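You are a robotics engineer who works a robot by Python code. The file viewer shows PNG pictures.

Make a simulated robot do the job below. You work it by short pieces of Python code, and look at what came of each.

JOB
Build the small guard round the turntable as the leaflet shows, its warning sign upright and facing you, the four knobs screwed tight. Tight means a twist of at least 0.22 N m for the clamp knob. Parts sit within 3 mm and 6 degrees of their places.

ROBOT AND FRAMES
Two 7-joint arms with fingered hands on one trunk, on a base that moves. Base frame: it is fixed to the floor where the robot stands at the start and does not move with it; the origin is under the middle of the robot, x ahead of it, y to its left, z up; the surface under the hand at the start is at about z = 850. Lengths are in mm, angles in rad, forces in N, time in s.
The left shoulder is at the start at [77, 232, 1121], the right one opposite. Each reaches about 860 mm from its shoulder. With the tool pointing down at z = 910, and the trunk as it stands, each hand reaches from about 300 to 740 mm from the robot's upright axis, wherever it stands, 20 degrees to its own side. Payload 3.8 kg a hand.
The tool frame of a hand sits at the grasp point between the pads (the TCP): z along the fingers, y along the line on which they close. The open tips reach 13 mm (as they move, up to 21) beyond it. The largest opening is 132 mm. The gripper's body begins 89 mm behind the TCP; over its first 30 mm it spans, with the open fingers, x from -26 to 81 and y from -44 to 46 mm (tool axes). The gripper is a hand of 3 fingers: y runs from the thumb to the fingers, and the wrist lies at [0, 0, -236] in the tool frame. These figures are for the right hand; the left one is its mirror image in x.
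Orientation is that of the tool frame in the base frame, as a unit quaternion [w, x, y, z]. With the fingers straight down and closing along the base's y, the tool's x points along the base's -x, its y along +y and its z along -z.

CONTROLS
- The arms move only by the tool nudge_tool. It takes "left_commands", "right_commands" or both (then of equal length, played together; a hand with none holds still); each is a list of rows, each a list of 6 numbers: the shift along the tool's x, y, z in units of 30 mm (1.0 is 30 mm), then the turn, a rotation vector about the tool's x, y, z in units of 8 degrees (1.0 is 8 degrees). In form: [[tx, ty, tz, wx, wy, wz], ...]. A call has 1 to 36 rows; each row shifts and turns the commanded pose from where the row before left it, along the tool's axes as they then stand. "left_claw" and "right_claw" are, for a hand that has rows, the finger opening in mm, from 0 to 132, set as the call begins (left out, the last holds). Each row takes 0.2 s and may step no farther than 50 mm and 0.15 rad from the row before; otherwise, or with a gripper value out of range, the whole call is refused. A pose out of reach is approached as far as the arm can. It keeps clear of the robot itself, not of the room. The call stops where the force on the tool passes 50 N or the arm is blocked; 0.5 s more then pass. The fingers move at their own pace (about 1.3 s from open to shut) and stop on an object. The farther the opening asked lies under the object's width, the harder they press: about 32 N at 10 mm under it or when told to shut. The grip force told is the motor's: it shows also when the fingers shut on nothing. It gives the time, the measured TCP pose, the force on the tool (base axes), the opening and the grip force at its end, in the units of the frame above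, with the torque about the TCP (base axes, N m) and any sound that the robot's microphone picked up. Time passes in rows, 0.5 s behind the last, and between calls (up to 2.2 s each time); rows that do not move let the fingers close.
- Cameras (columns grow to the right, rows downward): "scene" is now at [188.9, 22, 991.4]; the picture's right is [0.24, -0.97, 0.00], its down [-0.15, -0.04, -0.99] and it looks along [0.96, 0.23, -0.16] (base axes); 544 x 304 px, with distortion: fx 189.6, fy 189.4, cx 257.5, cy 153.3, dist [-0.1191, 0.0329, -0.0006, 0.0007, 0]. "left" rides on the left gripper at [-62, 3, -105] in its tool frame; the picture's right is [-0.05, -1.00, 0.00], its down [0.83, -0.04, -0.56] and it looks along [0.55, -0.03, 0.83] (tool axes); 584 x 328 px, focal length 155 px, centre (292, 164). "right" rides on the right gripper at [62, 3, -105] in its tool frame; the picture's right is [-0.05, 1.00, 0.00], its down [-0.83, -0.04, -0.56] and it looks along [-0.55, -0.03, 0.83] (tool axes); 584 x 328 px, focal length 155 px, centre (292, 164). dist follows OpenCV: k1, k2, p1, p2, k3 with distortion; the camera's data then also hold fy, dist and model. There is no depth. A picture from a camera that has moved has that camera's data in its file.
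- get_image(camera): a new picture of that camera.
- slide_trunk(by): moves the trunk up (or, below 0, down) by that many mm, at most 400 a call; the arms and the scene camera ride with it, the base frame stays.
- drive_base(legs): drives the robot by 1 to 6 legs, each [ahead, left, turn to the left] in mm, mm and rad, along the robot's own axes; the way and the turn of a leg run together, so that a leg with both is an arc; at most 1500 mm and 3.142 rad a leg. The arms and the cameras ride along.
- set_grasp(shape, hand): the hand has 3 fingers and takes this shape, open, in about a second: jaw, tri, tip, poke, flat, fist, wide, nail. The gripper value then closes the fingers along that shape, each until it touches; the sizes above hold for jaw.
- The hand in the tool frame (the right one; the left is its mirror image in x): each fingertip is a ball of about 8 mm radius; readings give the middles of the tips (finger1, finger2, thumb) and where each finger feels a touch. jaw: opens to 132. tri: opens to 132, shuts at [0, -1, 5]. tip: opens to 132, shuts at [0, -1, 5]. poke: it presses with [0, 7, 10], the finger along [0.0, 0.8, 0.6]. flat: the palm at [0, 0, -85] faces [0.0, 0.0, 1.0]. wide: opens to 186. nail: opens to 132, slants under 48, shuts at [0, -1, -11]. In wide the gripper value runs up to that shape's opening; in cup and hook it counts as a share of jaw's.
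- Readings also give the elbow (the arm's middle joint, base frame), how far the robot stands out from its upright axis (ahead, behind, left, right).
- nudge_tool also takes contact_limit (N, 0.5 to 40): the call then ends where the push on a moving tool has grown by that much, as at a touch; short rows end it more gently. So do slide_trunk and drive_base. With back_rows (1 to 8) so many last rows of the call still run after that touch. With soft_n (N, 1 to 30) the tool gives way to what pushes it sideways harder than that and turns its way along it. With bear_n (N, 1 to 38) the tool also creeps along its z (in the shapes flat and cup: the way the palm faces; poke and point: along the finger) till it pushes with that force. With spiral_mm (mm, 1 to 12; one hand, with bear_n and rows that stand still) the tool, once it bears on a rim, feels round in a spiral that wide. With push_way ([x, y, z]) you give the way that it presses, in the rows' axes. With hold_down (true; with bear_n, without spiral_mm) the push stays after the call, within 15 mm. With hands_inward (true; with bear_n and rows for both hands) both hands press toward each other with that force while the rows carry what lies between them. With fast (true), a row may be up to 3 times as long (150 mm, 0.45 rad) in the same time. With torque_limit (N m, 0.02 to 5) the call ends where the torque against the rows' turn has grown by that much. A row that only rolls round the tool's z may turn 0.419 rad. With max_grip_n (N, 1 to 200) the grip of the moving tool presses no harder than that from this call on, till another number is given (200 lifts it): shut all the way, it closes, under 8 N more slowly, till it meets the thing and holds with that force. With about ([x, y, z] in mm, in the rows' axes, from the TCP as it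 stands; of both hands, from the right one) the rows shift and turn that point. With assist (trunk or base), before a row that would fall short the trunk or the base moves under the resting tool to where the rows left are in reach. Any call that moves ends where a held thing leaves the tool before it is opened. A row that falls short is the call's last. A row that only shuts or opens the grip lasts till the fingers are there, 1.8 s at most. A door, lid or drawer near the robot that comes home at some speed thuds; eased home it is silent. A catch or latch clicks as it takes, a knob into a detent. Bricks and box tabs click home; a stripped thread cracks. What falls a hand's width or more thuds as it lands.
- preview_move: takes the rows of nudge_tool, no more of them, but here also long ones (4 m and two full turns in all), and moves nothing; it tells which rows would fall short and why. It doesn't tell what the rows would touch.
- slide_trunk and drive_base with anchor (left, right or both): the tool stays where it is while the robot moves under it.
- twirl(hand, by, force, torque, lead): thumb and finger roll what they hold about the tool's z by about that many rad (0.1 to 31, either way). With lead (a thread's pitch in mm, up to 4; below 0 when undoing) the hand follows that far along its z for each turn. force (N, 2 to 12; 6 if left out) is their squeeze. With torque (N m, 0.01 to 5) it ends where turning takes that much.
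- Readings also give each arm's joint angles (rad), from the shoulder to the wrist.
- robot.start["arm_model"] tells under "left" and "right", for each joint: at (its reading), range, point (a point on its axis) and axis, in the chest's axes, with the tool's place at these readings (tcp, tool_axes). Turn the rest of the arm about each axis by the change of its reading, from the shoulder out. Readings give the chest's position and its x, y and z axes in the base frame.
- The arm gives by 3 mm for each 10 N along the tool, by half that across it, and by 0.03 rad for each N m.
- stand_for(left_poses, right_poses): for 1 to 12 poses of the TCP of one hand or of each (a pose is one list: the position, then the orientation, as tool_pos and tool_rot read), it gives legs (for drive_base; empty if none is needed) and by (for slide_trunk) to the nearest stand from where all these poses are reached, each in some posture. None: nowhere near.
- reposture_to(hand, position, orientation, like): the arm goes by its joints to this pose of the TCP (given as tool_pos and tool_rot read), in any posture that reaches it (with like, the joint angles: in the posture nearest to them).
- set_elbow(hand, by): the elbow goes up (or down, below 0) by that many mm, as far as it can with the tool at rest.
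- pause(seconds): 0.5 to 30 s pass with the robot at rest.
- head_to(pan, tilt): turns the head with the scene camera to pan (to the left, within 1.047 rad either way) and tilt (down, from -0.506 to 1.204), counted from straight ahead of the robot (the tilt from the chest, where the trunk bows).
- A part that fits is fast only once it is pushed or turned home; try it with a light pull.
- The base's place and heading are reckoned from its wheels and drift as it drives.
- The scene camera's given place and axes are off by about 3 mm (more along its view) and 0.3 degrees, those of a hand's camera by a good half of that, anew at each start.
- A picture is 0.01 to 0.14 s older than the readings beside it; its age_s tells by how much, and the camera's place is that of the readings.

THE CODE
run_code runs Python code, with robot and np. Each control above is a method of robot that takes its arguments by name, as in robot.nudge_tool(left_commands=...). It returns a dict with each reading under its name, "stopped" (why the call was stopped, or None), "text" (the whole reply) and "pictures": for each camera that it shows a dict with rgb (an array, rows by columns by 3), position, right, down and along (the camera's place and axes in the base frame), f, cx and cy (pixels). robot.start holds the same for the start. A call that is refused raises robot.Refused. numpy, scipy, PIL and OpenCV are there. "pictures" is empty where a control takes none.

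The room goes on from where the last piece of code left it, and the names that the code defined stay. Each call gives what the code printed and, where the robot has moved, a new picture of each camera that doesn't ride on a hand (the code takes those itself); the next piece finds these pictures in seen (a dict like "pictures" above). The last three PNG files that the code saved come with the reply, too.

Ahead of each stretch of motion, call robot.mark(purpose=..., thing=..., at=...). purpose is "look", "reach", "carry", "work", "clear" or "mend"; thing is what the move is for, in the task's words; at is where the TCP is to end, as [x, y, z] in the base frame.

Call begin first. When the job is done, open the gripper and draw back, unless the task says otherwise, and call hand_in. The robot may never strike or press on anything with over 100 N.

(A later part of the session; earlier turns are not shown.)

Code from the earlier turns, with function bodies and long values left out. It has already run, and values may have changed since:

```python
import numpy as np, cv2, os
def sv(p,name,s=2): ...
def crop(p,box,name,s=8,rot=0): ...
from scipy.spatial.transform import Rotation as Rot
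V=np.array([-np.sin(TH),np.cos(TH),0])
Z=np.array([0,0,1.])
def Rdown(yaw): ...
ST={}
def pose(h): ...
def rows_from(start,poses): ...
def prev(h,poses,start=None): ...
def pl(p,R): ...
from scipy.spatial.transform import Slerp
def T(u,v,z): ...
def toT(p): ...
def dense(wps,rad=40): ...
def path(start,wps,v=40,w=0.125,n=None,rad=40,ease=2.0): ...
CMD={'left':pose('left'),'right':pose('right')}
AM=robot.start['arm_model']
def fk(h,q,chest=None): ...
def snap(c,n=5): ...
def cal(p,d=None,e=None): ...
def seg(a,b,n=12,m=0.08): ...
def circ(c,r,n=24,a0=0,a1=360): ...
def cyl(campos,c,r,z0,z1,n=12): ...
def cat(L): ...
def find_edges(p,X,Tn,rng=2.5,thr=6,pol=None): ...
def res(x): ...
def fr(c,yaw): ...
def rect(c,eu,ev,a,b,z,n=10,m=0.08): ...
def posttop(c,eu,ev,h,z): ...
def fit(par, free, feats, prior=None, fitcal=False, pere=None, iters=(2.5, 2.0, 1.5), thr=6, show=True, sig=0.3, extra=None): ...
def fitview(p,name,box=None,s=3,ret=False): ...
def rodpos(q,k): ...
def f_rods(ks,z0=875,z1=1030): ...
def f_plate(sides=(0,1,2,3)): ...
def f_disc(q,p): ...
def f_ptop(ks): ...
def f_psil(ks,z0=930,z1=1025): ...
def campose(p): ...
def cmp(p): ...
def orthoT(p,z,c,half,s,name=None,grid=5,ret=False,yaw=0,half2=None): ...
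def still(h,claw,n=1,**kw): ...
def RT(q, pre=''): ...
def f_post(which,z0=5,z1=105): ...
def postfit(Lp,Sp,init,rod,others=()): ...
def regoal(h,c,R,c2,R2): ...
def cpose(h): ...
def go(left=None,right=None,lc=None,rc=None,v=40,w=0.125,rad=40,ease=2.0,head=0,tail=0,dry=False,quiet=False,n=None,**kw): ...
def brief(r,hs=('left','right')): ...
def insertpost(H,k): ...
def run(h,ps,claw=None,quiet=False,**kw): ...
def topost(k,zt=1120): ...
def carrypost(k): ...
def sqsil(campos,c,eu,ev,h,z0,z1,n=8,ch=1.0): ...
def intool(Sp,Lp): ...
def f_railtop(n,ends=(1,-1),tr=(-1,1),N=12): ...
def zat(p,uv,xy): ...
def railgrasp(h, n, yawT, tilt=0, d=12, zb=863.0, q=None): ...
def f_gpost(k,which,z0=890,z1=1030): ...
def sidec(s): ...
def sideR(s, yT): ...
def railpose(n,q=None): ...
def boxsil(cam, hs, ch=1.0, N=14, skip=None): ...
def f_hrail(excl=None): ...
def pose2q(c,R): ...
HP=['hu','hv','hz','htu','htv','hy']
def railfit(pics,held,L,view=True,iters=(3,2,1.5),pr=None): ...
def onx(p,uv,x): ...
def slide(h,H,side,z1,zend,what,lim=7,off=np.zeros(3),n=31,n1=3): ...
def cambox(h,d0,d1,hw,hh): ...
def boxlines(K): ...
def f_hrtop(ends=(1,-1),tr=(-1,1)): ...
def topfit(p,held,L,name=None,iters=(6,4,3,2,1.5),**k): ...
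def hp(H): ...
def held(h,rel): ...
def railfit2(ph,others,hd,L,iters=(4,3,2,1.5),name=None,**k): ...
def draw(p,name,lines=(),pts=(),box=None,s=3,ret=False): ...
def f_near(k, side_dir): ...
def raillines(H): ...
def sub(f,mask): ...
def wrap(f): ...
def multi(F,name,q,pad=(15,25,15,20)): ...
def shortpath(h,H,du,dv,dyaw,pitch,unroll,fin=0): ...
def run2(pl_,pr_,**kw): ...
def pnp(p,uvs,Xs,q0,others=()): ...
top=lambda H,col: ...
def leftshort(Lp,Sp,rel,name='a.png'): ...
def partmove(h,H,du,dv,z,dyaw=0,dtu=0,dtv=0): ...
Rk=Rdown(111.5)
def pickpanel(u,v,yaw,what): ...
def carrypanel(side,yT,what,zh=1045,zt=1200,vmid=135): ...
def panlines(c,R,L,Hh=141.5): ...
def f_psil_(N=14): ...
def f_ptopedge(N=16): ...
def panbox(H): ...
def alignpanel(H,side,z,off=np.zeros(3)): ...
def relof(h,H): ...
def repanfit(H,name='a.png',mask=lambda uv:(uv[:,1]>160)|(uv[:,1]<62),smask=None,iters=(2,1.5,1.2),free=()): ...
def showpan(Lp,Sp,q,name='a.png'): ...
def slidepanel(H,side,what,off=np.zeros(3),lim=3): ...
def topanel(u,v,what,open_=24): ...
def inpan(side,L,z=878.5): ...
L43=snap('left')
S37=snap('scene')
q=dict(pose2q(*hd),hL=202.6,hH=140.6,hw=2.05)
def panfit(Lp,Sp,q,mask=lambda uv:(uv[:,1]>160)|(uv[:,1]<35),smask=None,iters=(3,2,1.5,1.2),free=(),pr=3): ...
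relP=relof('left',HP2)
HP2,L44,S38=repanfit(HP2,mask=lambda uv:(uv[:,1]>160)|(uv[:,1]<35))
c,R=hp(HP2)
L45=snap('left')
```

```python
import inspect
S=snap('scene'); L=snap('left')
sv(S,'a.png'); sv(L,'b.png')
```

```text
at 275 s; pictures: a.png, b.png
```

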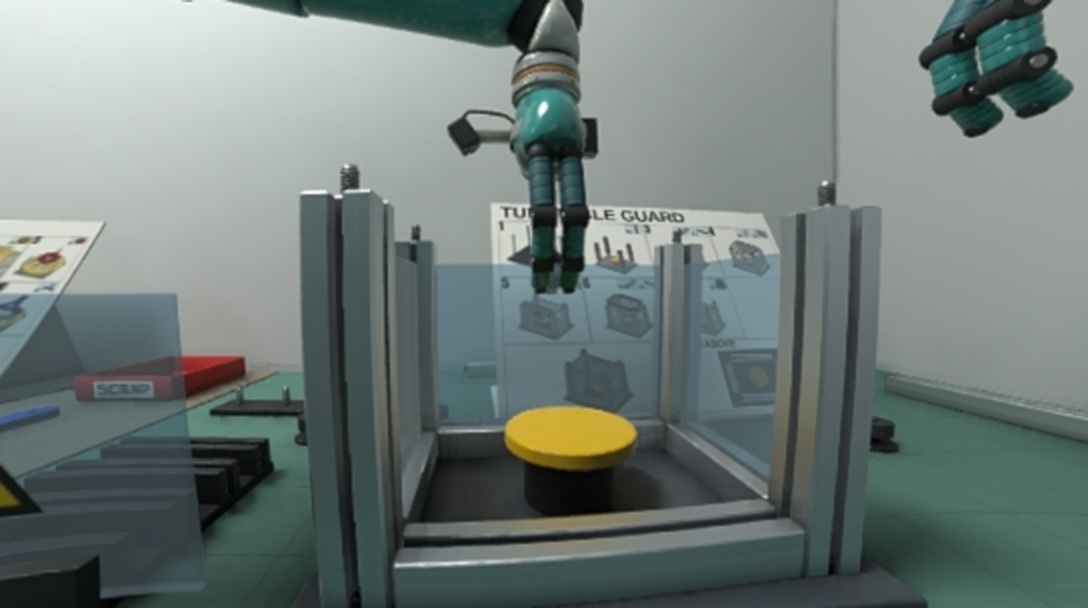

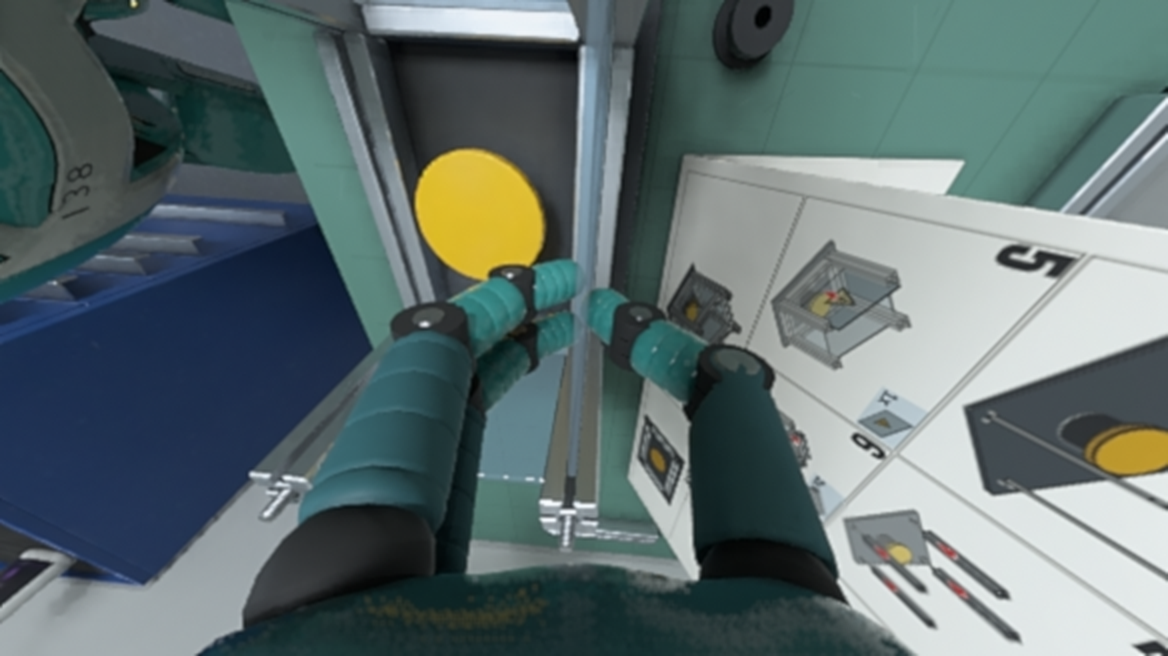

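```python
def pv(h,wps,start=None,v=60,w=0.2):
    st=start or CMD[h]
    ps=path(st,wps,v,w,None,40,0.01)
    if len(ps)>36: ps=path(st,wps,v,w,36,40,0.01)
    rows=rows_from(CMD[h],ps)
    r=robot.preview_move(**{h+'_commands':rows})
    print(len(ps),'rows:',r['text'][:700]); return r,ps
for yaw in (111.5,-68.5):
    R=Rdown(yaw)
    print('yaw',yaw)
    r,ps=pv('right',[(T(400,-300,1130),Rdown(15+(yaw-15)*0.4),40),(T(380,100,1120),R,40),(T(342,197,1050),R,20),(T(342,197,988),R,0),(T(342,197,1190),R,10),(T(339,-94,1190),R,10),(T(339,-94,1009),R)])
```

```text
yaw 111.5
25 rows: right hand would fall short: row 11, 12, 13, 14, 15, 16, 17, 18 (row 11: the arm would meet the other arm; short by 7.0 mm and 0.0 rad; another posture of the arm reaches the last pose; with assist the robot looks for a place from which the rows are in reach)
right fingertips at the last pose, as now bent (base frame): [[332.0, 16.0, 1002.0], [323.0, 38.0, 1002.0], [378.0, 46.0, 1003.0]]
yaw -68.5
24 rows: right hand would fall short: row 10, 11, 12, 13, 14, 15, 16, 17, 18 (row 10: the arm would meet the other arm; short by 52.0 mm and 0.07 rad; another posture of the arm reaches the last pose; with assist the robot looks for a place from which the rows are in reach)
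right fingertips at the last pose, as now bent (base frame): [[371.0, 57.0, 1002.0], [380.0, 35.0, 1002.0], [325.0, 26.0, 1003.0]]
at 275 s; pictures: scene
```

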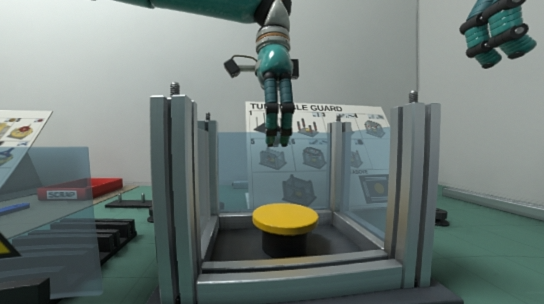

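```python
from scipy.optimize import least_squares
def chest_now(): return (np.array(ST['chest position']),np.array(ST['chest axes']).T)
def ik(h,p,R,q0,chest=None,reg=0.02):
    lo,hi=np.array(AM[h]['range']).T; q0=np.clip(np.array(q0,float),lo+1e-3,hi-1e-3)
    def res(q):
        a,Ra,_=fk(h,q,chest); return np.r_[(a-p),200*Rot.from_matrix(Ra@R.T).as_rotvec(),reg*100*(q-q0)]
    s=least_squares(res,q0,bounds=(lo,hi)); q=s.x
    q1=q.copy()
    def res2(q):
        a,Ra,_=fk(h,q,chest); return np.r_[(a-p),200*Rot.from_matrix(Ra@R.T).as_rotvec(),0.05*(q-q1)]
    s=least_squares(res2,np.clip(q,lo+1e-6,hi-1e-6),bounds=(lo,hi)); q=s.x
    return q,np.linalg.norm(s.fun[:6]),np.minimum(q-lo,hi-q)
def trace(h,ps,q0=None,chest=None,every=1):
    q=np.array(ST[h+'_joint angles']) if q0 is None else q0
    for i,(p,R) in enumerate(ps):
        q,e,m=ik(h,p,R,q,chest)
        if i%every==0 or i==len(ps)-1:
            pts=fk(h,q,chest)[2]
            print(i,toT(p).round(0),'err %.1f'%e,q.round(2),'minmargin j%d %.2f'%(m.argmin()+1,m.min()),'elbow',toT(pts[3]).round(0))
    return q
for yaw in (111.5,-68.5):
    R=Rdown(yaw); print(yaw)
    ps=path(CMD['right'],[(T(400,-300,1130),Rdown(15+(yaw-15)*0.4),40),(T(380,100,1120),R,40),(T(342,197,1050),R,20),(T(342,197,988),R,0),(T(342,197,1190),R,10),(T(339,-94,1190),R,10),(T(339,-94,1009),R)],60,0.2,None,40,0.01)
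    trace('right',ps,every=2)
R=Rk
print('left')
ps=path(CMD['left'],[(T(488,-92,1092),R,30),(T(420,120,1092),R,40),(T(342,197,1050),R,20),(T(342,197,988),R,0),(T(342,197,1190),R,10),(T(339,-94,1190),R,10),(T(339,-94,1009),R)],60,0.2,None,40,0.01)
trace('left',ps,every=2)
```

```text
111.5
0 [ 385. -372. 1123.] err 0.0 [ 2.38  1.23 -1.39  1.57  2.03 -1.85 -1.11] minmargin j6 0.15 elbow [ 131. -497. 1264.]
2 [ 397. -310. 1128.] err 0.0 [ 2.38  1.1  -1.34  1.57  2.05 -1.85 -1.34] minmargin j6 0.16 elbow [ 164. -472. 1269.]
4 [ 395. -204. 1128.] err 0.0 [ 2.42  0.89 -1.28  1.59  2.09 -1.81 -1.43] minmargin j6 0.20 elbow [ 207. -421. 1279.]
6 [ 389.  -89. 1125.] err 0.0 [ 2.48  0.62 -1.24  1.5   2.09 -1.77 -1.52] minmargin j6 0.23 elbow [ 248. -342. 1287.]
8 [ 384.   26. 1122.] err 0.0 [ 2.56  0.31 -1.21  1.26  2.07 -1.76 -1.72] minmargin j6 0.24 elbow [ 265. -239. 1287.]
10 [ 367.  132. 1097.] err 0.0 [ 2.64 -0.   -1.19  0.98  2.05 -1.74 -1.88] minmargin j6 0.27 elbow [ 254. -138. 1270.]
12 [ 342.  197. 1015.] err 0.0 [ 2.62 -0.2  -1.25  0.93  2.01 -1.6  -1.81] minmargin j2 0.20 elbow [ 248.  -86. 1230.]
14 [ 342.  197. 1076.] err 0.0 [ 2.73 -0.2  -1.18  0.77  2.05 -1.72 -1.89] minmargin j2 0.20 elbow [ 228.  -73. 1255.]
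16 [ 342.  191. 1189.] err 9.8 [ 2.97 -0.32 -0.81  0.21  1.8  -2.01 -2.15] minmargin j1 0.00 elbow [ 166.  -24. 1281.]
18 [ 341.   76. 1190.] err 0.0 [ 2.62  0.12 -0.9   1.06  1.95 -2.01 -1.8 ] minmargin j6 0.00 elbow [ 255. -177. 1291.]
20 [ 340.  -40. 1190.] err 0.0 [ 2.49  0.46 -0.93  1.42  2.06 -2.01 -1.78] minmargin j6 0.00 elbow [ 260. -293. 1288.]
22 [ 339.  -94. 1125.] err 0.0 [ 2.32  0.62 -0.97  1.71  2.04 -1.91 -1.77] minmargin j6 0.10 elbow [ 261. -360. 1249.]
24 [ 339.  -94. 1009.] err 0.0 [ 2.13  0.62 -1.08  1.92  1.86 -1.74 -1.7 ] minmargin j6 0.26 elbow [ 275. -380. 1186.]
-68.5
0 [ 386. -367. 1124.] err 0.0 [ 2.41  1.22 -1.44  1.57  2.05 -1.83 -0.72] minmargin j6 0.18 elbow [ 131. -493. 1270.]
2 [ 398. -286. 1129.] err 0.0 [ 2.5   1.07 -1.48  1.57  2.13 -1.77 -0.16] minmargin j6 0.24 elbow [ 163. -455. 1293.]
4 [ 393. -170. 1127.] err 0.0 [ 2.6   0.84 -1.51  1.58  2.22 -1.66  0.33] minmargin j6 0.35 elbow [ 198. -391. 1319.]
6 [ 388.  -52. 1124.] err 0.0 [ 2.7   0.56 -1.53  1.45  2.31 -1.58  0.72] minmargin j1 0.27 elbow [ 223. -300. 1337.]
8 [ 382.   66. 1121.] err 0.0 [ 2.8   0.24 -1.54  1.14  2.39 -1.58  1.01] minmargin j1 0.17 elbow [ 227. -189. 1333.]
10 [ 354.  166. 1073.] err 0.0 [ 2.85 -0.06 -1.53  0.93  2.42 -1.53  1.16] minmargin j1 0.12 elbow [ 218. -100. 1299.]
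12 [ 342.  197. 1006.] err 0.0 [ 2.81 -0.17 -1.57  0.95  2.4  -1.41  1.21] minmargin j1 0.16 elbow [ 221.  -75. 1269.]
14 [ 342.  197. 1124.] err 0.0 [ 2.95 -0.22 -1.48  0.54  2.47 -1.75  1.07] minmargin j1 0.01 elbow [ 187.  -48. 1286.]
16 [ 341.  141. 1190.] err 0.0 [ 2.78 -0.1  -0.9   0.68  1.91 -2.01  1.2 ] minmargin j6 0.00 elbow [ 221.  -97. 1292.]
18 [ 340.   23. 1190.] err 0.0 [ 2.55  0.28 -0.91  1.25  2.01 -2.01  1.37] minmargin j6 0.00 elbow [ 263. -231. 1289.]
20 [ 339.  -93. 1186.] err 0.0 [ 2.44  0.6  -0.94  1.53  2.1  -2.01  1.32] minmargin j6 0.00 elbow [ 250. -342. 1283.]
22 [ 339.  -94. 1068.] err 0.0 [ 2.23  0.63 -1.02  1.83  1.96 -1.82  1.41] minmargin j6 0.19 elbow [ 268. -372. 1220.]
23 [ 339.  -94. 1009.] err 0.0 [ 2.14  0.62 -1.09  1.92  1.86 -1.74  1.44] minmargin j6 0.27 elbow [ 275. -380. 1188.]
left
0 [ 488.  -92. 1068.] err 0.0 [ 2.51  0.99 -1.67  1.6  -0.99  1.56  1.45] minmargin j6 0.45 elbow [ 430.  202. 1292.]
2 [ 455.   10. 1092.] err 0.0 [ 2.59  1.31 -1.65  1.91 -0.97  1.63  1.48] minmargin j1 0.37 elbow [ 403.  302. 1295.]
4 [ 414.  121. 1087.] err 0.0 [ 2.65  1.68 -1.63  2.2  -0.94  1.74  1.44] minmargin j6 0.27 elbow [ 352.  406. 1257.]
6 [ 343.  196. 1038.] err 4.3 [ 2.97  2.06 -1.91  2.51 -0.94  1.83  1.46] minmargin j1 0.00 elbow [ 291.  475. 1183.]
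8 [ 342.  197. 1058.] err 0.0 [ 2.97  2.04 -1.83  2.49 -0.89  1.86  1.48] minmargin j1 0.00 elbow [ 292.  473. 1190.]
10 [ 342.  197. 1177.] err 20.6 [ 2.97  1.85 -1.57  2.2  -0.68  2.01  1.53] minmargin j1 0.00 elbow [ 310.  445. 1243.]
12 [ 341.   87. 1190.] err 0.0 [ 2.94  1.5  -1.58  2.06 -0.65  1.86  1.65] minmargin j1 0.03 elbow [ 343.  365. 1318.]
14 [ 340.  -33. 1190.] err 0.0 [ 2.89  1.13 -1.6   1.86 -0.68  1.71  1.71] minmargin j1 0.08 elbow [ 360.  259. 1363.]
16 [ 339.  -94. 1128.] err 0.0 [ 2.8   0.97 -1.64  1.87 -0.76  1.52  1.77] minmargin j1 0.17 elbow [ 376.  203. 1358.]
18 [ 339.  -94. 1009.] err 0.0 [ 2.66  0.94 -1.75  2.1  -0.96  1.24  1.89] minmargin j1 0.31 elbow [ 406.  186. 1326.]
at 275 s; pictures: none, as the robot has not moved
```

```python
Rp=snap('right'); Lp=snap('left')
sv(Rp,'a.png'); 
orthoT(Lp,0,(0,-600),900,0.5,'b.png',grid=100)
orthoT(Rp,0,(0,-600),900,0.5,'c.png',grid=100)
```

```text
at 275 s; pictures: a.png, b.png, c.png
```

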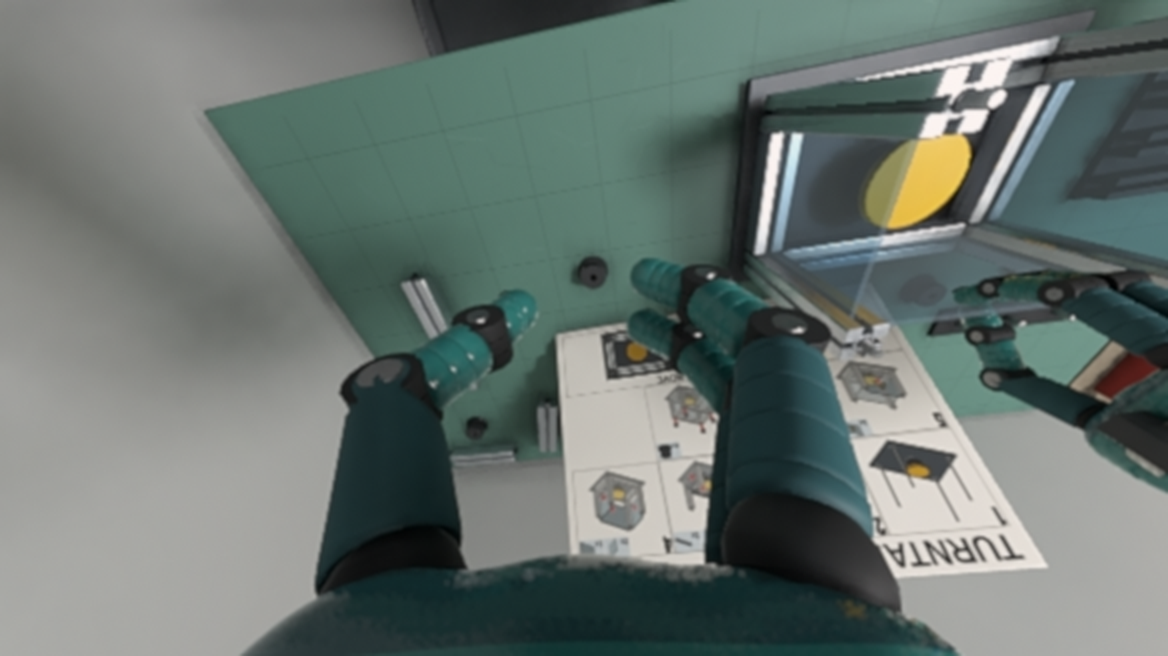

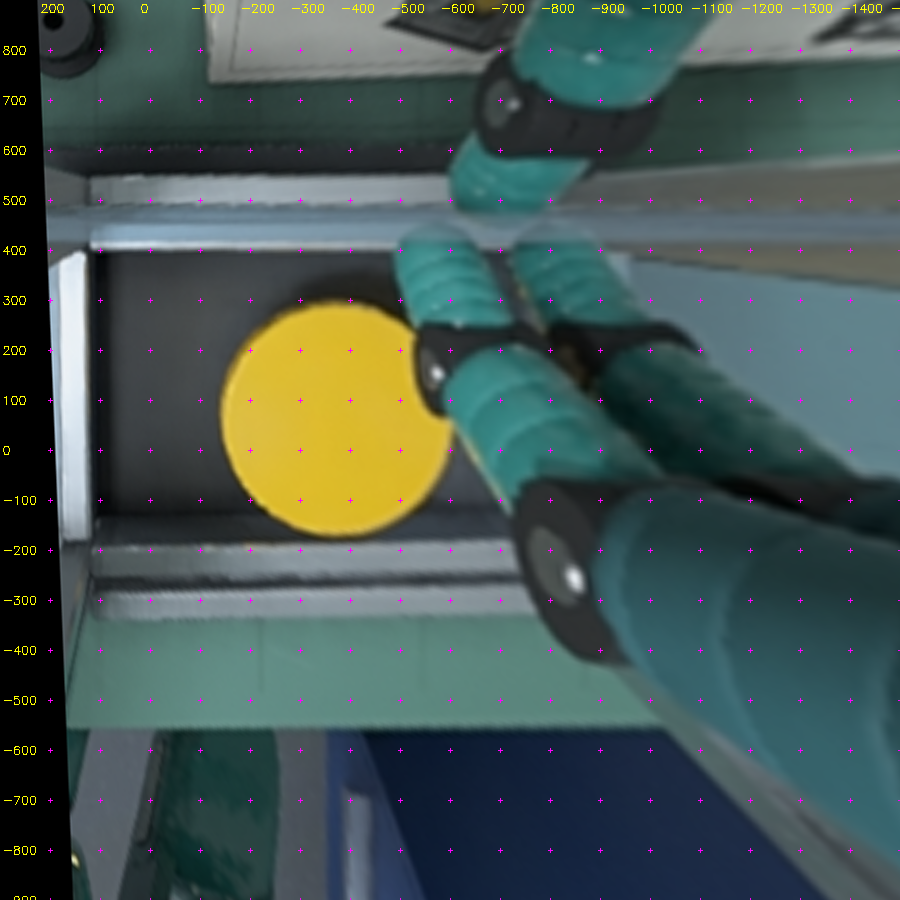

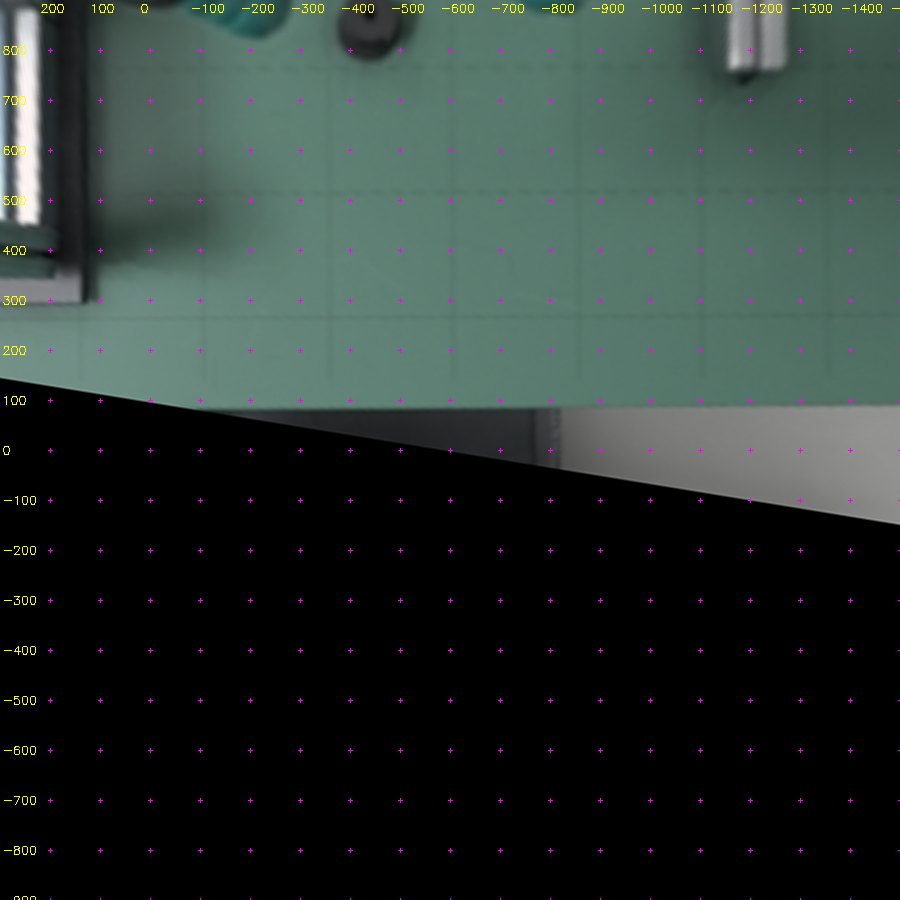

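```python
orthoT(Lp,1000,(150,-50),200,2,'a.png',grid=50)
orthoT(Lp,850,(50,-100),300,1.4,'b.png',grid=50)
crop(Lp,(0,0,200,200),'c.png',5)
print(toT(Lp['position']),toT(snap('scene')['position']))
```

```text
[ 492.40365967  -28.81537691 1112.2       ] [ 183.02578812  -41.92387011 1001.3       ]
at 275 s; pictures: a.png, b.png, c.png
```

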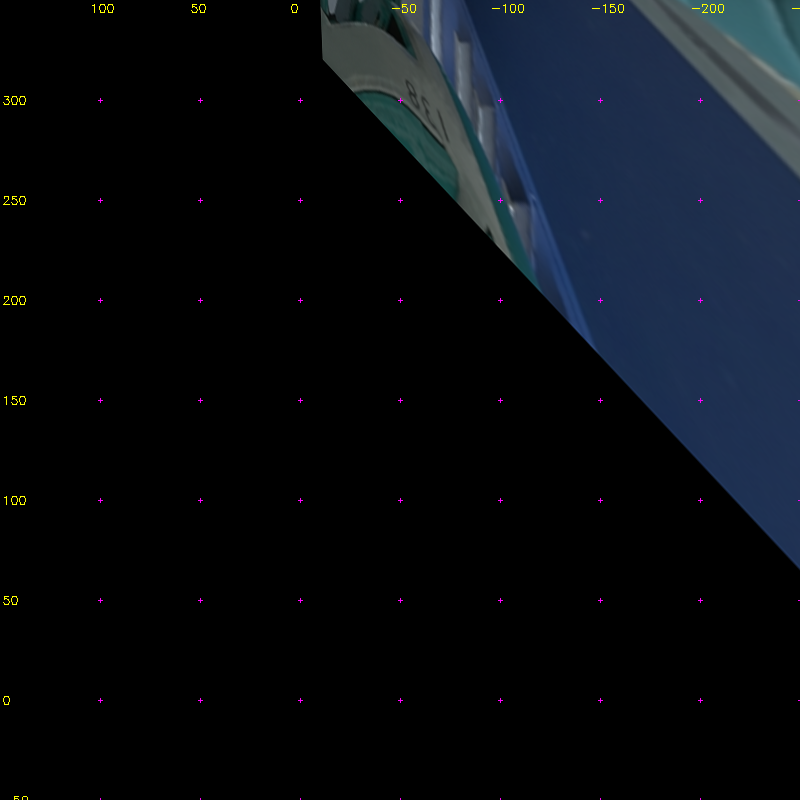

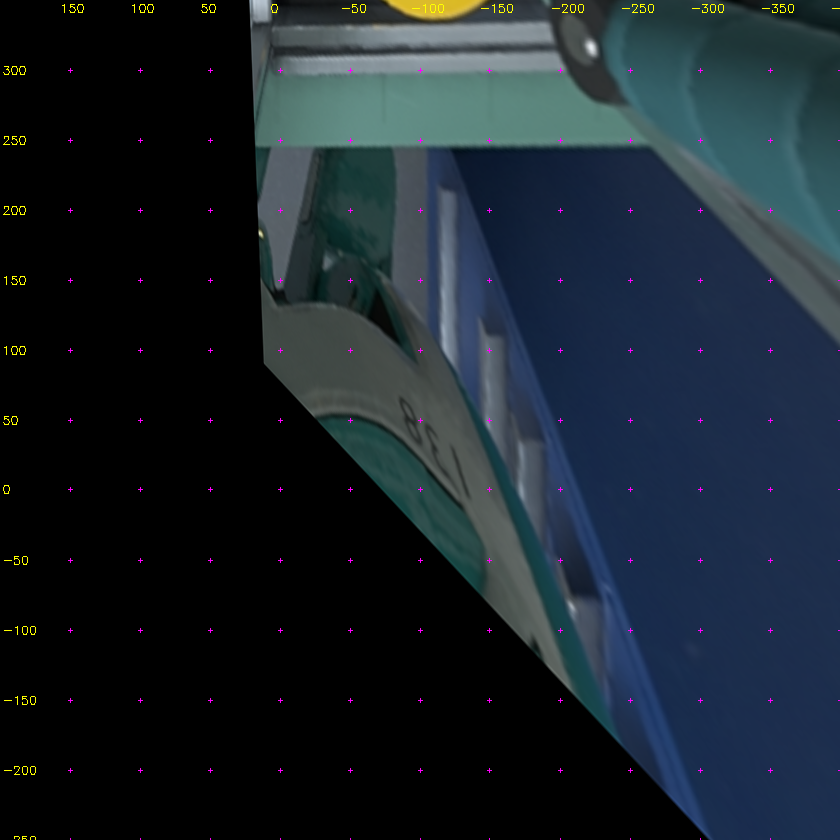

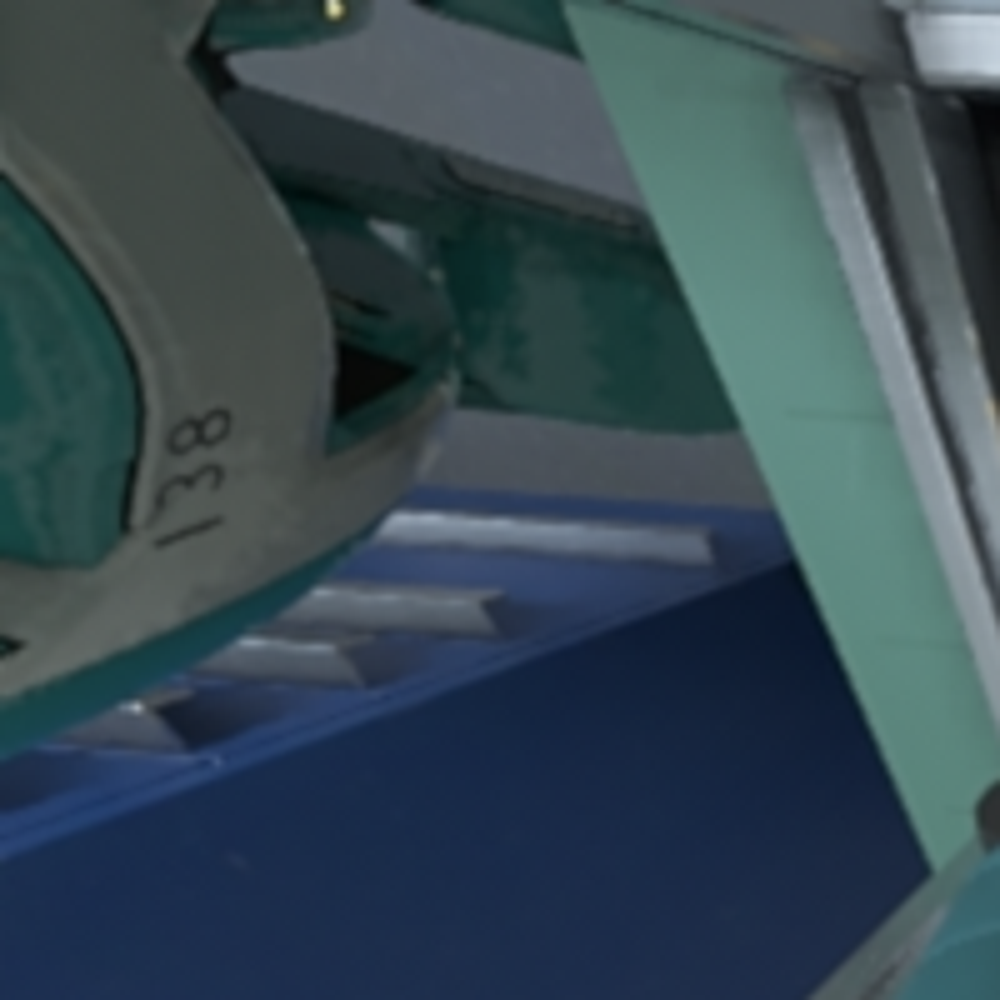

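```python
Uv=T(1,0,0)-T(0,0,0); Vv=T(0,1,0)-T(0,0,0)
def lean(R,a,b=0):  # a: wrist toward +u, b: wrist toward +v (deg)
    return Rot.from_rotvec(-np.radians(b)*Uv).as_matrix()@Rot.from_rotvec(np.radians(a)*Vv).as_matrix()@R
print(toT(-lean(Rk,5,10)[:,2]))
q0=np.array([2.8,1.9,-1.8,2.4,-.9,1.8,1.46])
for z in (988,1030):
  for b in (-25,-12,0,12,25):
    print(z,b,[ (a,round(ik('left',T(342,197,z),lean(Rk,a,b),q0)[1],1)) for a in (0,3,5,7,10)])
for a,b in ((4,0),(6,0),(8,0),(4,-20),(4,20)):
    R=lean(Rk,a,b); print(a,b)
    pv('left',[(T(488,-92,1092),Rk,30),(T(420,120,1092),R,40),(T(342,197,1030),R,20),(T(342,197,988),R)])
```

```text
[0.08715574 0.17298739 0.98106026]
988 -25 [(0, np.float64(15.4)), (3, np.float64(8.2)), (5, np.float64(3.4)), (7, np.float64(0.0)), (10, np.float64(0.0))]
988 -12 [(0, np.float64(21.5)), (3, np.float64(14.0)), (5, np.float64(9.1)), (7, np.float64(4.1)), (10, np.float64(0.0))]
988 0 [(0, np.float64(22.6)), (3, np.float64(15.1)), (5, np.float64(10.1)), (7, np.float64(5.1)), (10, np.float64(0.0))]
988 12 [(0, np.float64(19.2)), (3, np.float64(11.8)), (5, np.float64(6.9)), (7, np.float64(2.0)), (10, np.float64(0.0))]
988 25 [(0, np.float64(11.4)), (3, np.float64(4.0)), (5, np.float64(0.0)), (7, np.float64(0.0)), (10, np.float64(0.0))]
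1030 -25 [(0, np.float64(3.7)), (3, np.float64(0.0)), (5, np.float64(0.0)), (7, np.float64(0.0)), (10, np.float64(0.0))]
1030 -12 [(0, np.float64(7.4)), (3, np.float64(0.3)), (5, np.float64(0.0)), (7, np.float64(0.0)), (10, np.float64(0.0))]
1030 0 [(0, np.float64(7.8)), (3, np.float64(0.6)), (5, np.float64(0.0)), (7, np.float64(0.0)), (10, np.float64(0.0))]
1030 12 [(0, np.float64(5.2)), (3, np.float64(0.0)), (5, np.float64(0.0)), (7, np.float64(0.0)), (10, np.float64(0.0))]
1030 25 [(0, np.float64(0.0)), (3, np.float64(0.0)), (5, np.float64(0.0)), (7, np.float64(0.0)), (10, np.float64(0.0))]
4 0
8 rows: left hand would fall short: row 8 (row 8: joint 2, 4 at its end (1 is at the shoulder); short by 7.0 mm and 0.0 rad; another posture of the arm reaches the last pose; with assist the robot looks for a place from which the rows are in reach)
left fingertips at the last pose, as now bent (base frame): [[238.0, 315.0, 982.0], [247.0, 293.0, 982.0], [257.0, 310.0, 983.0]]
6 0
8 rows: every row is in reach
left fingertips at the last pose, as now bent (base frame): [[238.0, 315.0, 983.0], [247.0, 293.0, 983.0], [257.0, 310.0, 983.0]]
8 0
8 rows: every row is in reach
left fingertips at the last pose, as now bent (base frame): [[238.0, 315.0, 983.0], [247.0, 293.0, 983.0], [257.0, 309.0, 983.0]]
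4 -20
8 rows: left hand would fall short: row 8 (row 8: joint 1, 4 at its end (1 is at the shoulder); short by 19.0 mm and 0.0 rad; another posture of the arm reaches the last pose; with assist the robot looks for a place from which the rows are in reach)
left fingertips at the last pose, as now bent (base frame): [[238.0, 316.0, 987.0], [246.0, 295.0, 979.0], [256.0, 311.0, 984.0]]
4 20
8 rows: left hand would fall short: row 8 (row 8: joint 1, 4 at its end (1 is at the shoulder); short by 16.0 mm and 0.0 rad; another posture of the arm reaches the last pose; with assist the robot looks for a place from which the rows are in reach)
left fingertips at the last pose, as now bent (base frame): [[239.0, 313.0, 979.0], [247.0, 292.0, 987.0], [257.0, 308.0, 984.0]]
at 275 s; pictures: scene
```

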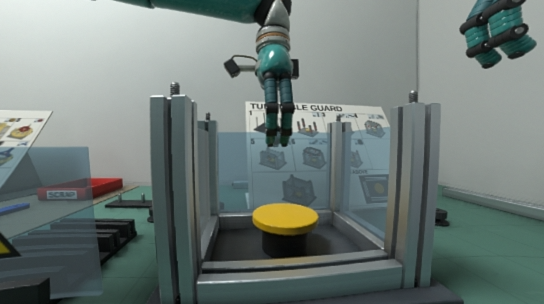

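```python
Rs6=lean(Rdown(111.5+0.15),6.5)
p,R=CMD['left']; pre=T(342.3,197.3,988.5)-Rs6[:,2]*36
wl=[(p+Z*(1092-p[2]),R,25),(T(410,110,1092),Slerp([0,1],Rot.from_matrix([R,Rs6]))(0.8).as_matrix(),40),(pre-Rs6[:,2]*22,Rs6,15),(pre,Rs6)]
ok=go(left=wl,dry=True)
pv('left',wl+[(T(342.3,197.3,988.5),Rs6),(T(342.3,197.3,1040),Rs6,20),(T(420,190,1130),Rs6,30),(T(440,150,1197),Rs6,30),(T(339,-94,1197),lean(Rk,4)),(T(339,-94,1009),lean(Rk,4))])
if ok:
    robot.mark(purpose="reach",thing="sign panel",at=T(342.3,197.3,988.5).tolist())
    r=go(left=wl,lc=24,head=1)
    Lp=snap('left'); Sp=snap('scene'); orthoT(Lp,999,(342,197.5),25,7,'b.png',grid=5,half2=105); sv(Lp,'a.png')
```

```text
13 rows: every row is in reach
19 rows: every row is in reach
left fingertips at the last pose, as now bent (base frame): [[339.0, 43.0, 1004.0], [348.0, 20.0, 1004.0], [358.0, 37.0, 1005.0]]
 left at [ 347.5  198.2 1022. ]  (goal-at [-1.2 -0.9  2.3], rot [0.23 0.32 0.11])
  t=278.6 left F=[ 0.4 -0.6  1.2] M=[ 0.02 -0.01  0.  ] w=23.2 g=0.1 q=[2.52, 2.05, -1.58, 2.48, -0.92, 1.76, 1.37] elb=[ 286.  474. 1192.]
at 279 s; pictures: scene, b.png, a.png
```

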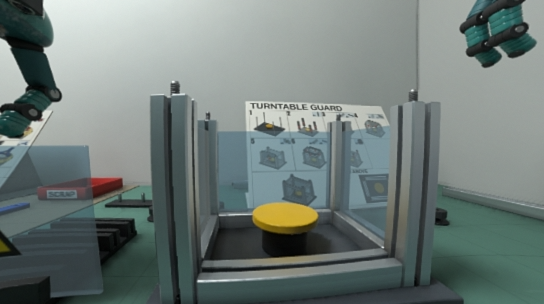

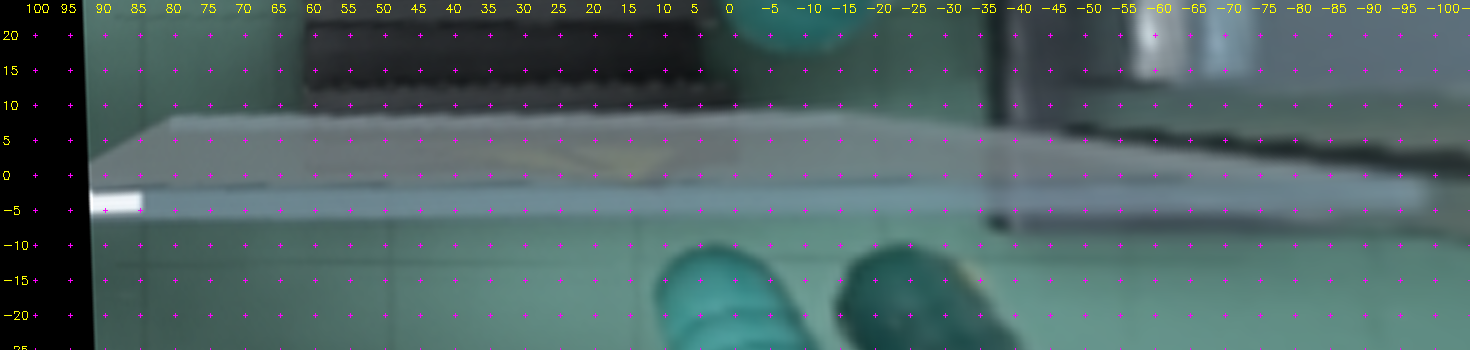

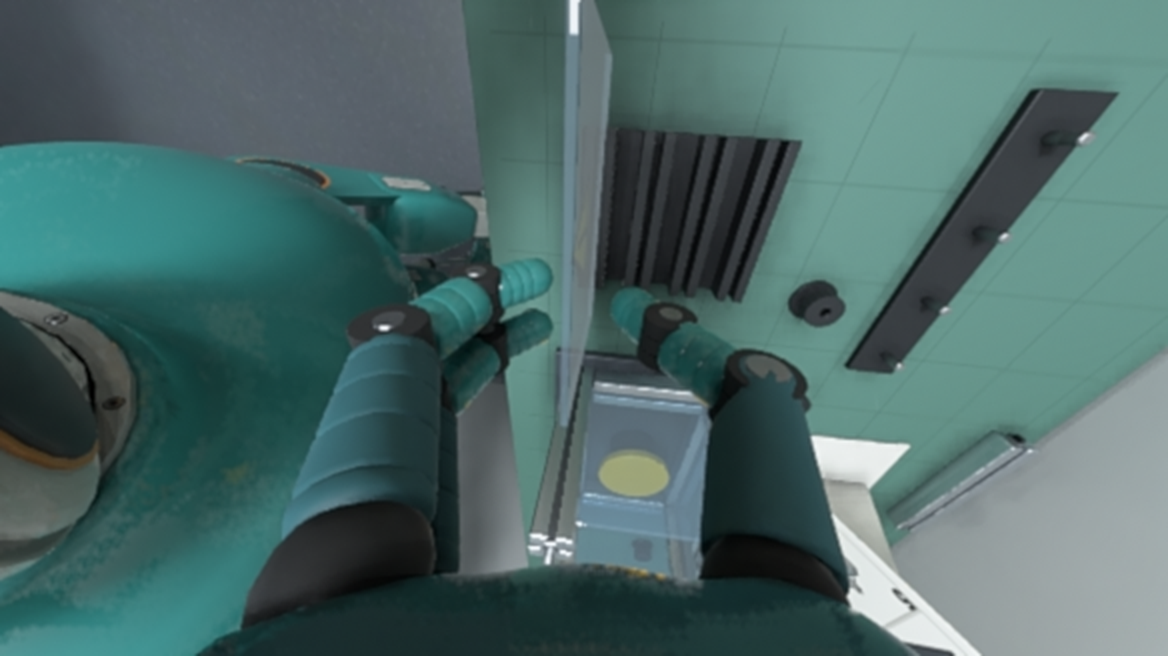

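```python
Rs6=lean(Rdown(111.5+0.25),6.3)
g=(T(342.0,198.3,988.5),Rs6)
wl=[(g[0]-Rs6[:,2]*18,Rs6,5),g]
if go(left=wl,v=6,ease=1.5,dry=True):
    robot.mark(purpose="reach",thing="sign panel",at=g[0].tolist())
    r=go(left=wl,lc=19,v=6,ease=1.5,contact_limit=5)
    assert not r['stopped']
    r=still('left',0)
    Lp=snap('left'); Sp=snap('scene'); orthoT(Lp,999,(342,197.5),25,7,'b.png',grid=5,half2=105); sv(Lp,'a.png')
print(relP)
```

```text
8 rows: every row is in reach
 left at [343.3 196.3 990.4]  (goal-at [-1.3  2.  -1.9], rot [0.19 0.13 0.27])
  t=281.8 left F=[-0.1 -0.9  0.1] M=[ 0.01 -0.03 -0.04] w=18.7 g=0.1 q=[1.07, 2.37, -0.42, 2.51, -0.78, 1.31, 1.06] elb=[ 211.  441. 1298.]
  t=283.1 left F=[ 0.2 -0.4  0.3] M=[0.03 0.01 0.02] w=0.1 g=32.0 q=[1.07, 2.37, -0.42, 2.51, -0.78, 1.3, 1.06] elb=[ 210.  442. 1299.]
    > left_mean force: [-0.11, 0.02, 0.13]
    > left_touch: [[-12.4, 2.2, 3.9], [11.4, 1.8, 4.7], [-0.8, -3.7, 3.7]]
    > right_mean force: [-0.09, 0.22, -0.15]
   tips [[-11.7, 7.4, 4.6], [11.5, 8.3, 4.4], [-0.7, -6.9, 2.4]]
(array([ -3.0397555 ,  -7.43501226, 129.631421  ]), array([[-0.99978014,  0.00545268,  0.02024687],
       [ 0.00660273,  0.99834228,  0.05717593],
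       [-0.01990155,  0.05729705, -0.99815879]]))
at 283 s; pictures: scene, b.png, a.png
```

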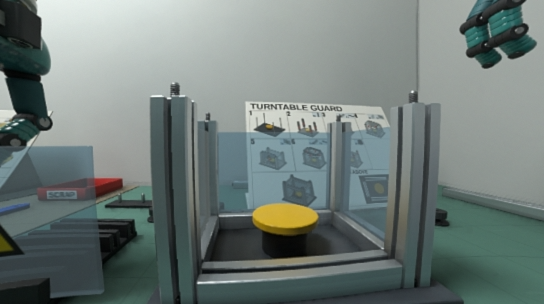

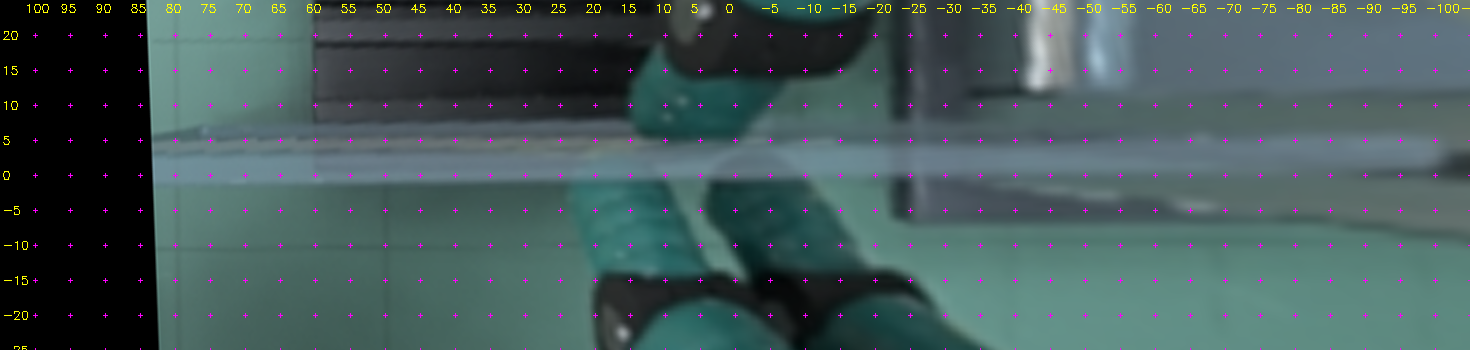

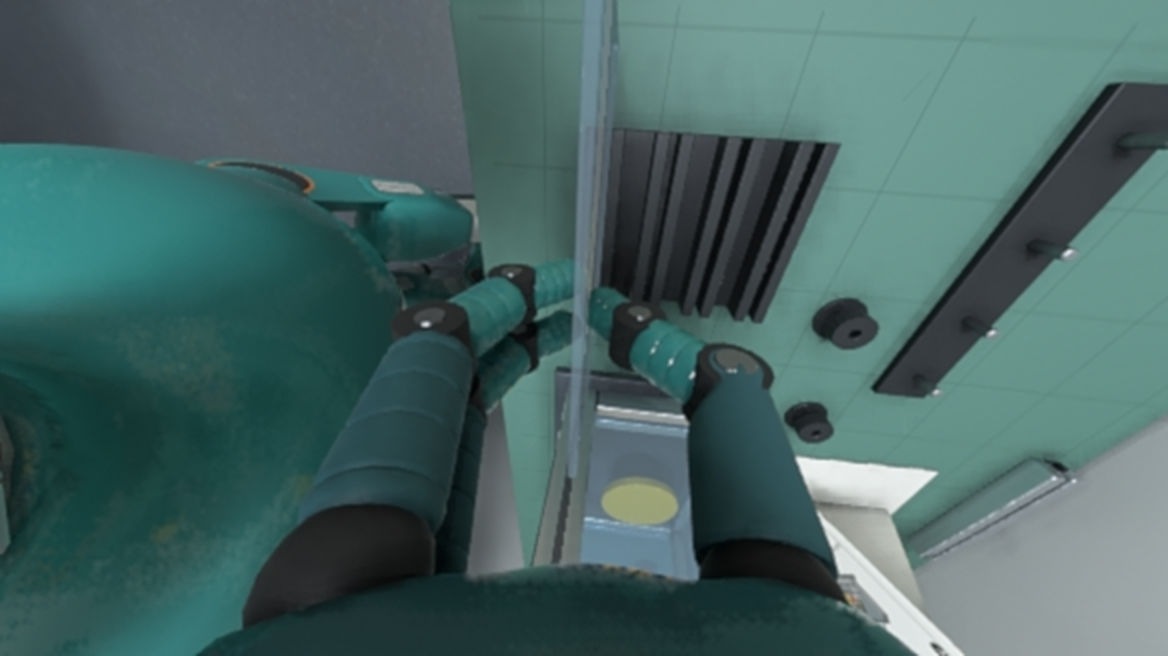

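```python
p,R=CMD['left']
R4=lean(Rdown(111.5+0.05),4.0)
wl=[(p+Z*55,R,25),(T(365,185,1185),R,35),(T(355,120,1198),Slerp([0,1],Rot.from_matrix([R,R4]))(0.4).as_matrix(),30),(T(339,-94.7,1198),R4)]
ok=go(left=wl,dry=True,v=30)
ps=path(CMD['left'],wl,30,0.125)
for a,_ in ps: print(toT(a).round(0),end=' ')
```

```text
18 rows: left hand would fall short: row 14, 15, 16, 17, 18 (row 14: joint 2 at its end (1 is at the shoulder); short by 20.0 mm and 0.0 rad; another posture of the arm reaches the last pose; with assist the robot looks for a place from which the rows are in reach)
[343. 196. 998.] [ 343.  196. 1020.] [ 345.  196. 1049.] [ 348.  194. 1078.] [ 353.  191. 1107.] [ 357.  189. 1136.] [ 362.  185. 1165.] [ 362.  167. 1187.] [ 358.  139. 1194.] [ 355.  110. 1197.] [ 352.   81. 1198.] [ 350.   52. 1198.] [ 348.   22. 1198.] [ 346.   -7. 1198.] [ 343.  -36. 1198.] [ 341.  -65. 1198.] [ 340.  -87. 1198.] [ 339.  -95. 1198.]
at 283 s; pictures: scene
```

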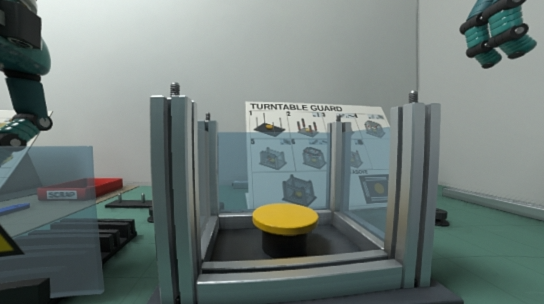

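```python
p,R=CMD['left']
Rm=Slerp([0,1],Rot.from_matrix([R,R4]))(0.4).as_matrix()
end=[(T(339,-94.7,1198),R4)]
cands={
 'a':[(p+Z*55,R,25),(T(420,190,1130),R,35),(T(440,150,1198),Rm,30)]+end,
 'b':[(p+Z*55,R,25),(T(460,190,1080),R,35),(T(480,150,1198),Rm,30)]+end,
 'c':[(p+Z*55,R,25),(T(400,150,1060),R,35),(T(410,145,1198),Rm,30)]+end,
 'd':[(p+Z*55,R,25),(T(480,200,1050),R,35),(T(500,150,1198),Rm,30)]+end,
}
for k,wl in cands.items():
    print(k,end=' '); go(left=wl,dry=True,v=35)
```

```text
a 17 rows: left hand would fall short: row 13, 14, 15, 16, 17 (row 13: joint 2 at its end (1 is at the shoulder); short by 22.0 mm and 0.0 rad; another posture of the arm reaches the last pose; with assist the robot looks for a place from which the rows are in reach)
b 19 rows: left hand would fall short: row 15, 16, 17, 18, 19 (row 15: joint 2 at its end (1 is at the shoulder); short by 35.0 mm and 0.0 rad; another posture of the arm reaches the last pose; with assist the robot looks for a place from which the rows are in reach)
c 17 rows: left hand would fall short: row 13, 14, 15, 16, 17 (row 13: joint 2 at its end (1 is at the shoulder); short by 18.0 mm and 0.0 rad; another posture of the arm reaches the last pose; with assist the robot looks for a place from which the rows are in reach)
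d 20 rows: left hand would fall short: row 15, 16, 17, 18, 19, 20 (row 15: joint 2 at its end (1 is at the shoulder); short by 7.0 mm and 0.0 rad; another posture of the arm reaches the last pose; with assist the robot looks for a place from which the rows are in reach)
at 283 s; pictures: scene
```

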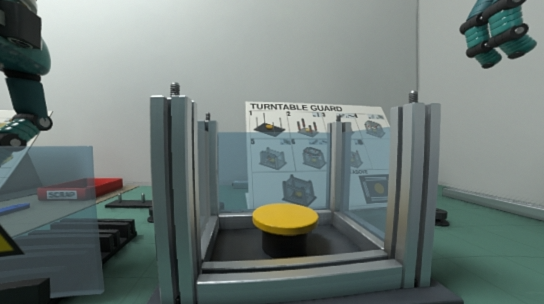

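```python
def manifold(h,p,R,q0,steps=40,dq=0.08,sign=1,chest=None):
    lo,hi=np.array(AM[h]['range']).T
    q,e,m=ik(h,p,R,q0,chest); out=[]; prevn=None
    for s in range(steps):
        a,Ra,pts=fk(h,q,chest); out.append((q.copy(),pts[3],e,m))
        J=np.zeros((6,7))
        for i in range(7):
            d=np.zeros(7); d[i]=1e-4; b,Rb,_=fk(h,q+d,chest); J[:,i]=np.r_[(b-a),200*Rot.from_matrix(Rb@Ra.T).as_rotvec()]/1e-4
        n=np.linalg.svd(J)[2][-1]
        n=n*sign*np.sign(n[0]) if prevn is None else n*np.sign(n@prevn)
        prevn=n; qn=q+dq*n
        if (qn<lo).any() or (qn>hi).any(): break
        q,e,m=ik(h,p,R,qn,chest)
    return out
qn=np.array(ST['left_joint angles'])
for P in ((345,196,1048),(365,185,1130),(365,160,1195)):
    print(P)
    for q,el,e,m in manifold('left',T(*P),R,qn,dq=0.25,steps=16): print('  ',q.round(2),el.round(0),round(e,1),'j%d %.2f'%(m.argmin()+1,m.min()))
```

```text
(345, 196, 1048)
   [ 1.12  2.4  -0.31  2.38 -0.65  1.48  1.02] [  26.  481. 1305.] 0.0 j4 0.13
   [ 1.24  2.27 -0.35  2.39 -0.7   1.57  1.14] [  44.  507. 1275.] 0.0 j4 0.12
   [ 1.39  2.17 -0.44  2.4  -0.74  1.65  1.23] [  61.  523. 1251.] 0.0 j4 0.12
   [ 1.56  2.1  -0.57  2.41 -0.76  1.7   1.29] [  73.  532. 1234.] 0.0 j4 0.11
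   [ 1.74  2.07 -0.73  2.42 -0.78  1.74  1.32] [  81.  537. 1224.] 0.0 j4 0.10
   [ 1.92  2.05 -0.9   2.43 -0.79  1.76  1.35] [  87.  539. 1216.] 0.0 j4 0.09
   [ 2.1   2.03 -1.07  2.43 -0.81  1.78  1.37] [  91.  541. 1211.] 0.0 j4 0.08
   [ 2.27  2.02 -1.25  2.44 -0.82  1.79  1.38] [  95.  543. 1207.] 0.0 j4 0.08
   [ 2.45  2.02 -1.42  2.44 -0.84  1.81  1.4 ] [  98.  544. 1202.] 0.0 j4 0.07
   [ 2.62  2.02 -1.6   2.44 -0.85  1.82  1.41] [ 101.  545. 1199.] 0.0 j4 0.07
   [ 2.8   2.02 -1.78  2.44 -0.87  1.84  1.42] [ 103.  545. 1195.] 0.0 j4 0.07
(365, 185, 1130)
   [ 0.93  2.49 -0.05  2.1  -0.5   1.66  0.92] [  34.  452. 1335.] 0.0 j2 0.08
   [ 0.93  2.34  0.05  2.1  -0.57  1.74  1.06] [  56.  481. 1309.] 0.0 j2 0.23
   [ 0.89  2.21  0.17  2.09 -0.61  1.82  1.18] [  79.  502. 1284.] 0.0 j6 0.19
   [ 0.78  2.12  0.33  2.09 -0.64  1.87  1.26] [  98.  513. 1265.] 0.0 j6 0.13
   [ 0.64  2.07  0.51  2.08 -0.66  1.91  1.31] [ 109.  518. 1254.] 0.0 j6 0.09
   [ 0.47  2.04  0.69  2.07 -0.68  1.94  1.34] [ 116.  520. 1247.] 0.0 j6 0.07
   [ 0.31  2.02  0.87  2.06 -0.69  1.95  1.37] [ 121.  522. 1242.] 0.0 j6 0.05
   [ 0.13  2.01  1.05  2.05 -0.7   1.97  1.38] [ 125.  522. 1238.] 0.0 j6 0.04
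   [-0.04  2.    1.23  2.05 -0.72  1.98  1.4 ] [ 128.  523. 1235.] 0.0 j6 0.03
   [-0.22  2.    1.41  2.05 -0.73  1.99  1.41] [ 131.  524. 1232.] 0.0 j6 0.02
   [-0.39  2.    1.58  2.04 -0.74  2.    1.42] [ 133.  524. 1230.] 0.0 j6 0.01
   [-0.56  2.    1.76  2.05 -0.76  2.01  1.43] [ 136.  524. 1227.] 0.0 j6 0.00
(365, 160, 1195)
   [ 0.77  2.57  0.17  1.87 -0.4   1.79  0.92] [  48.  423. 1359.] 0.0 j2 0.00
at 283 s; pictures: none, as the robot has not moved
```

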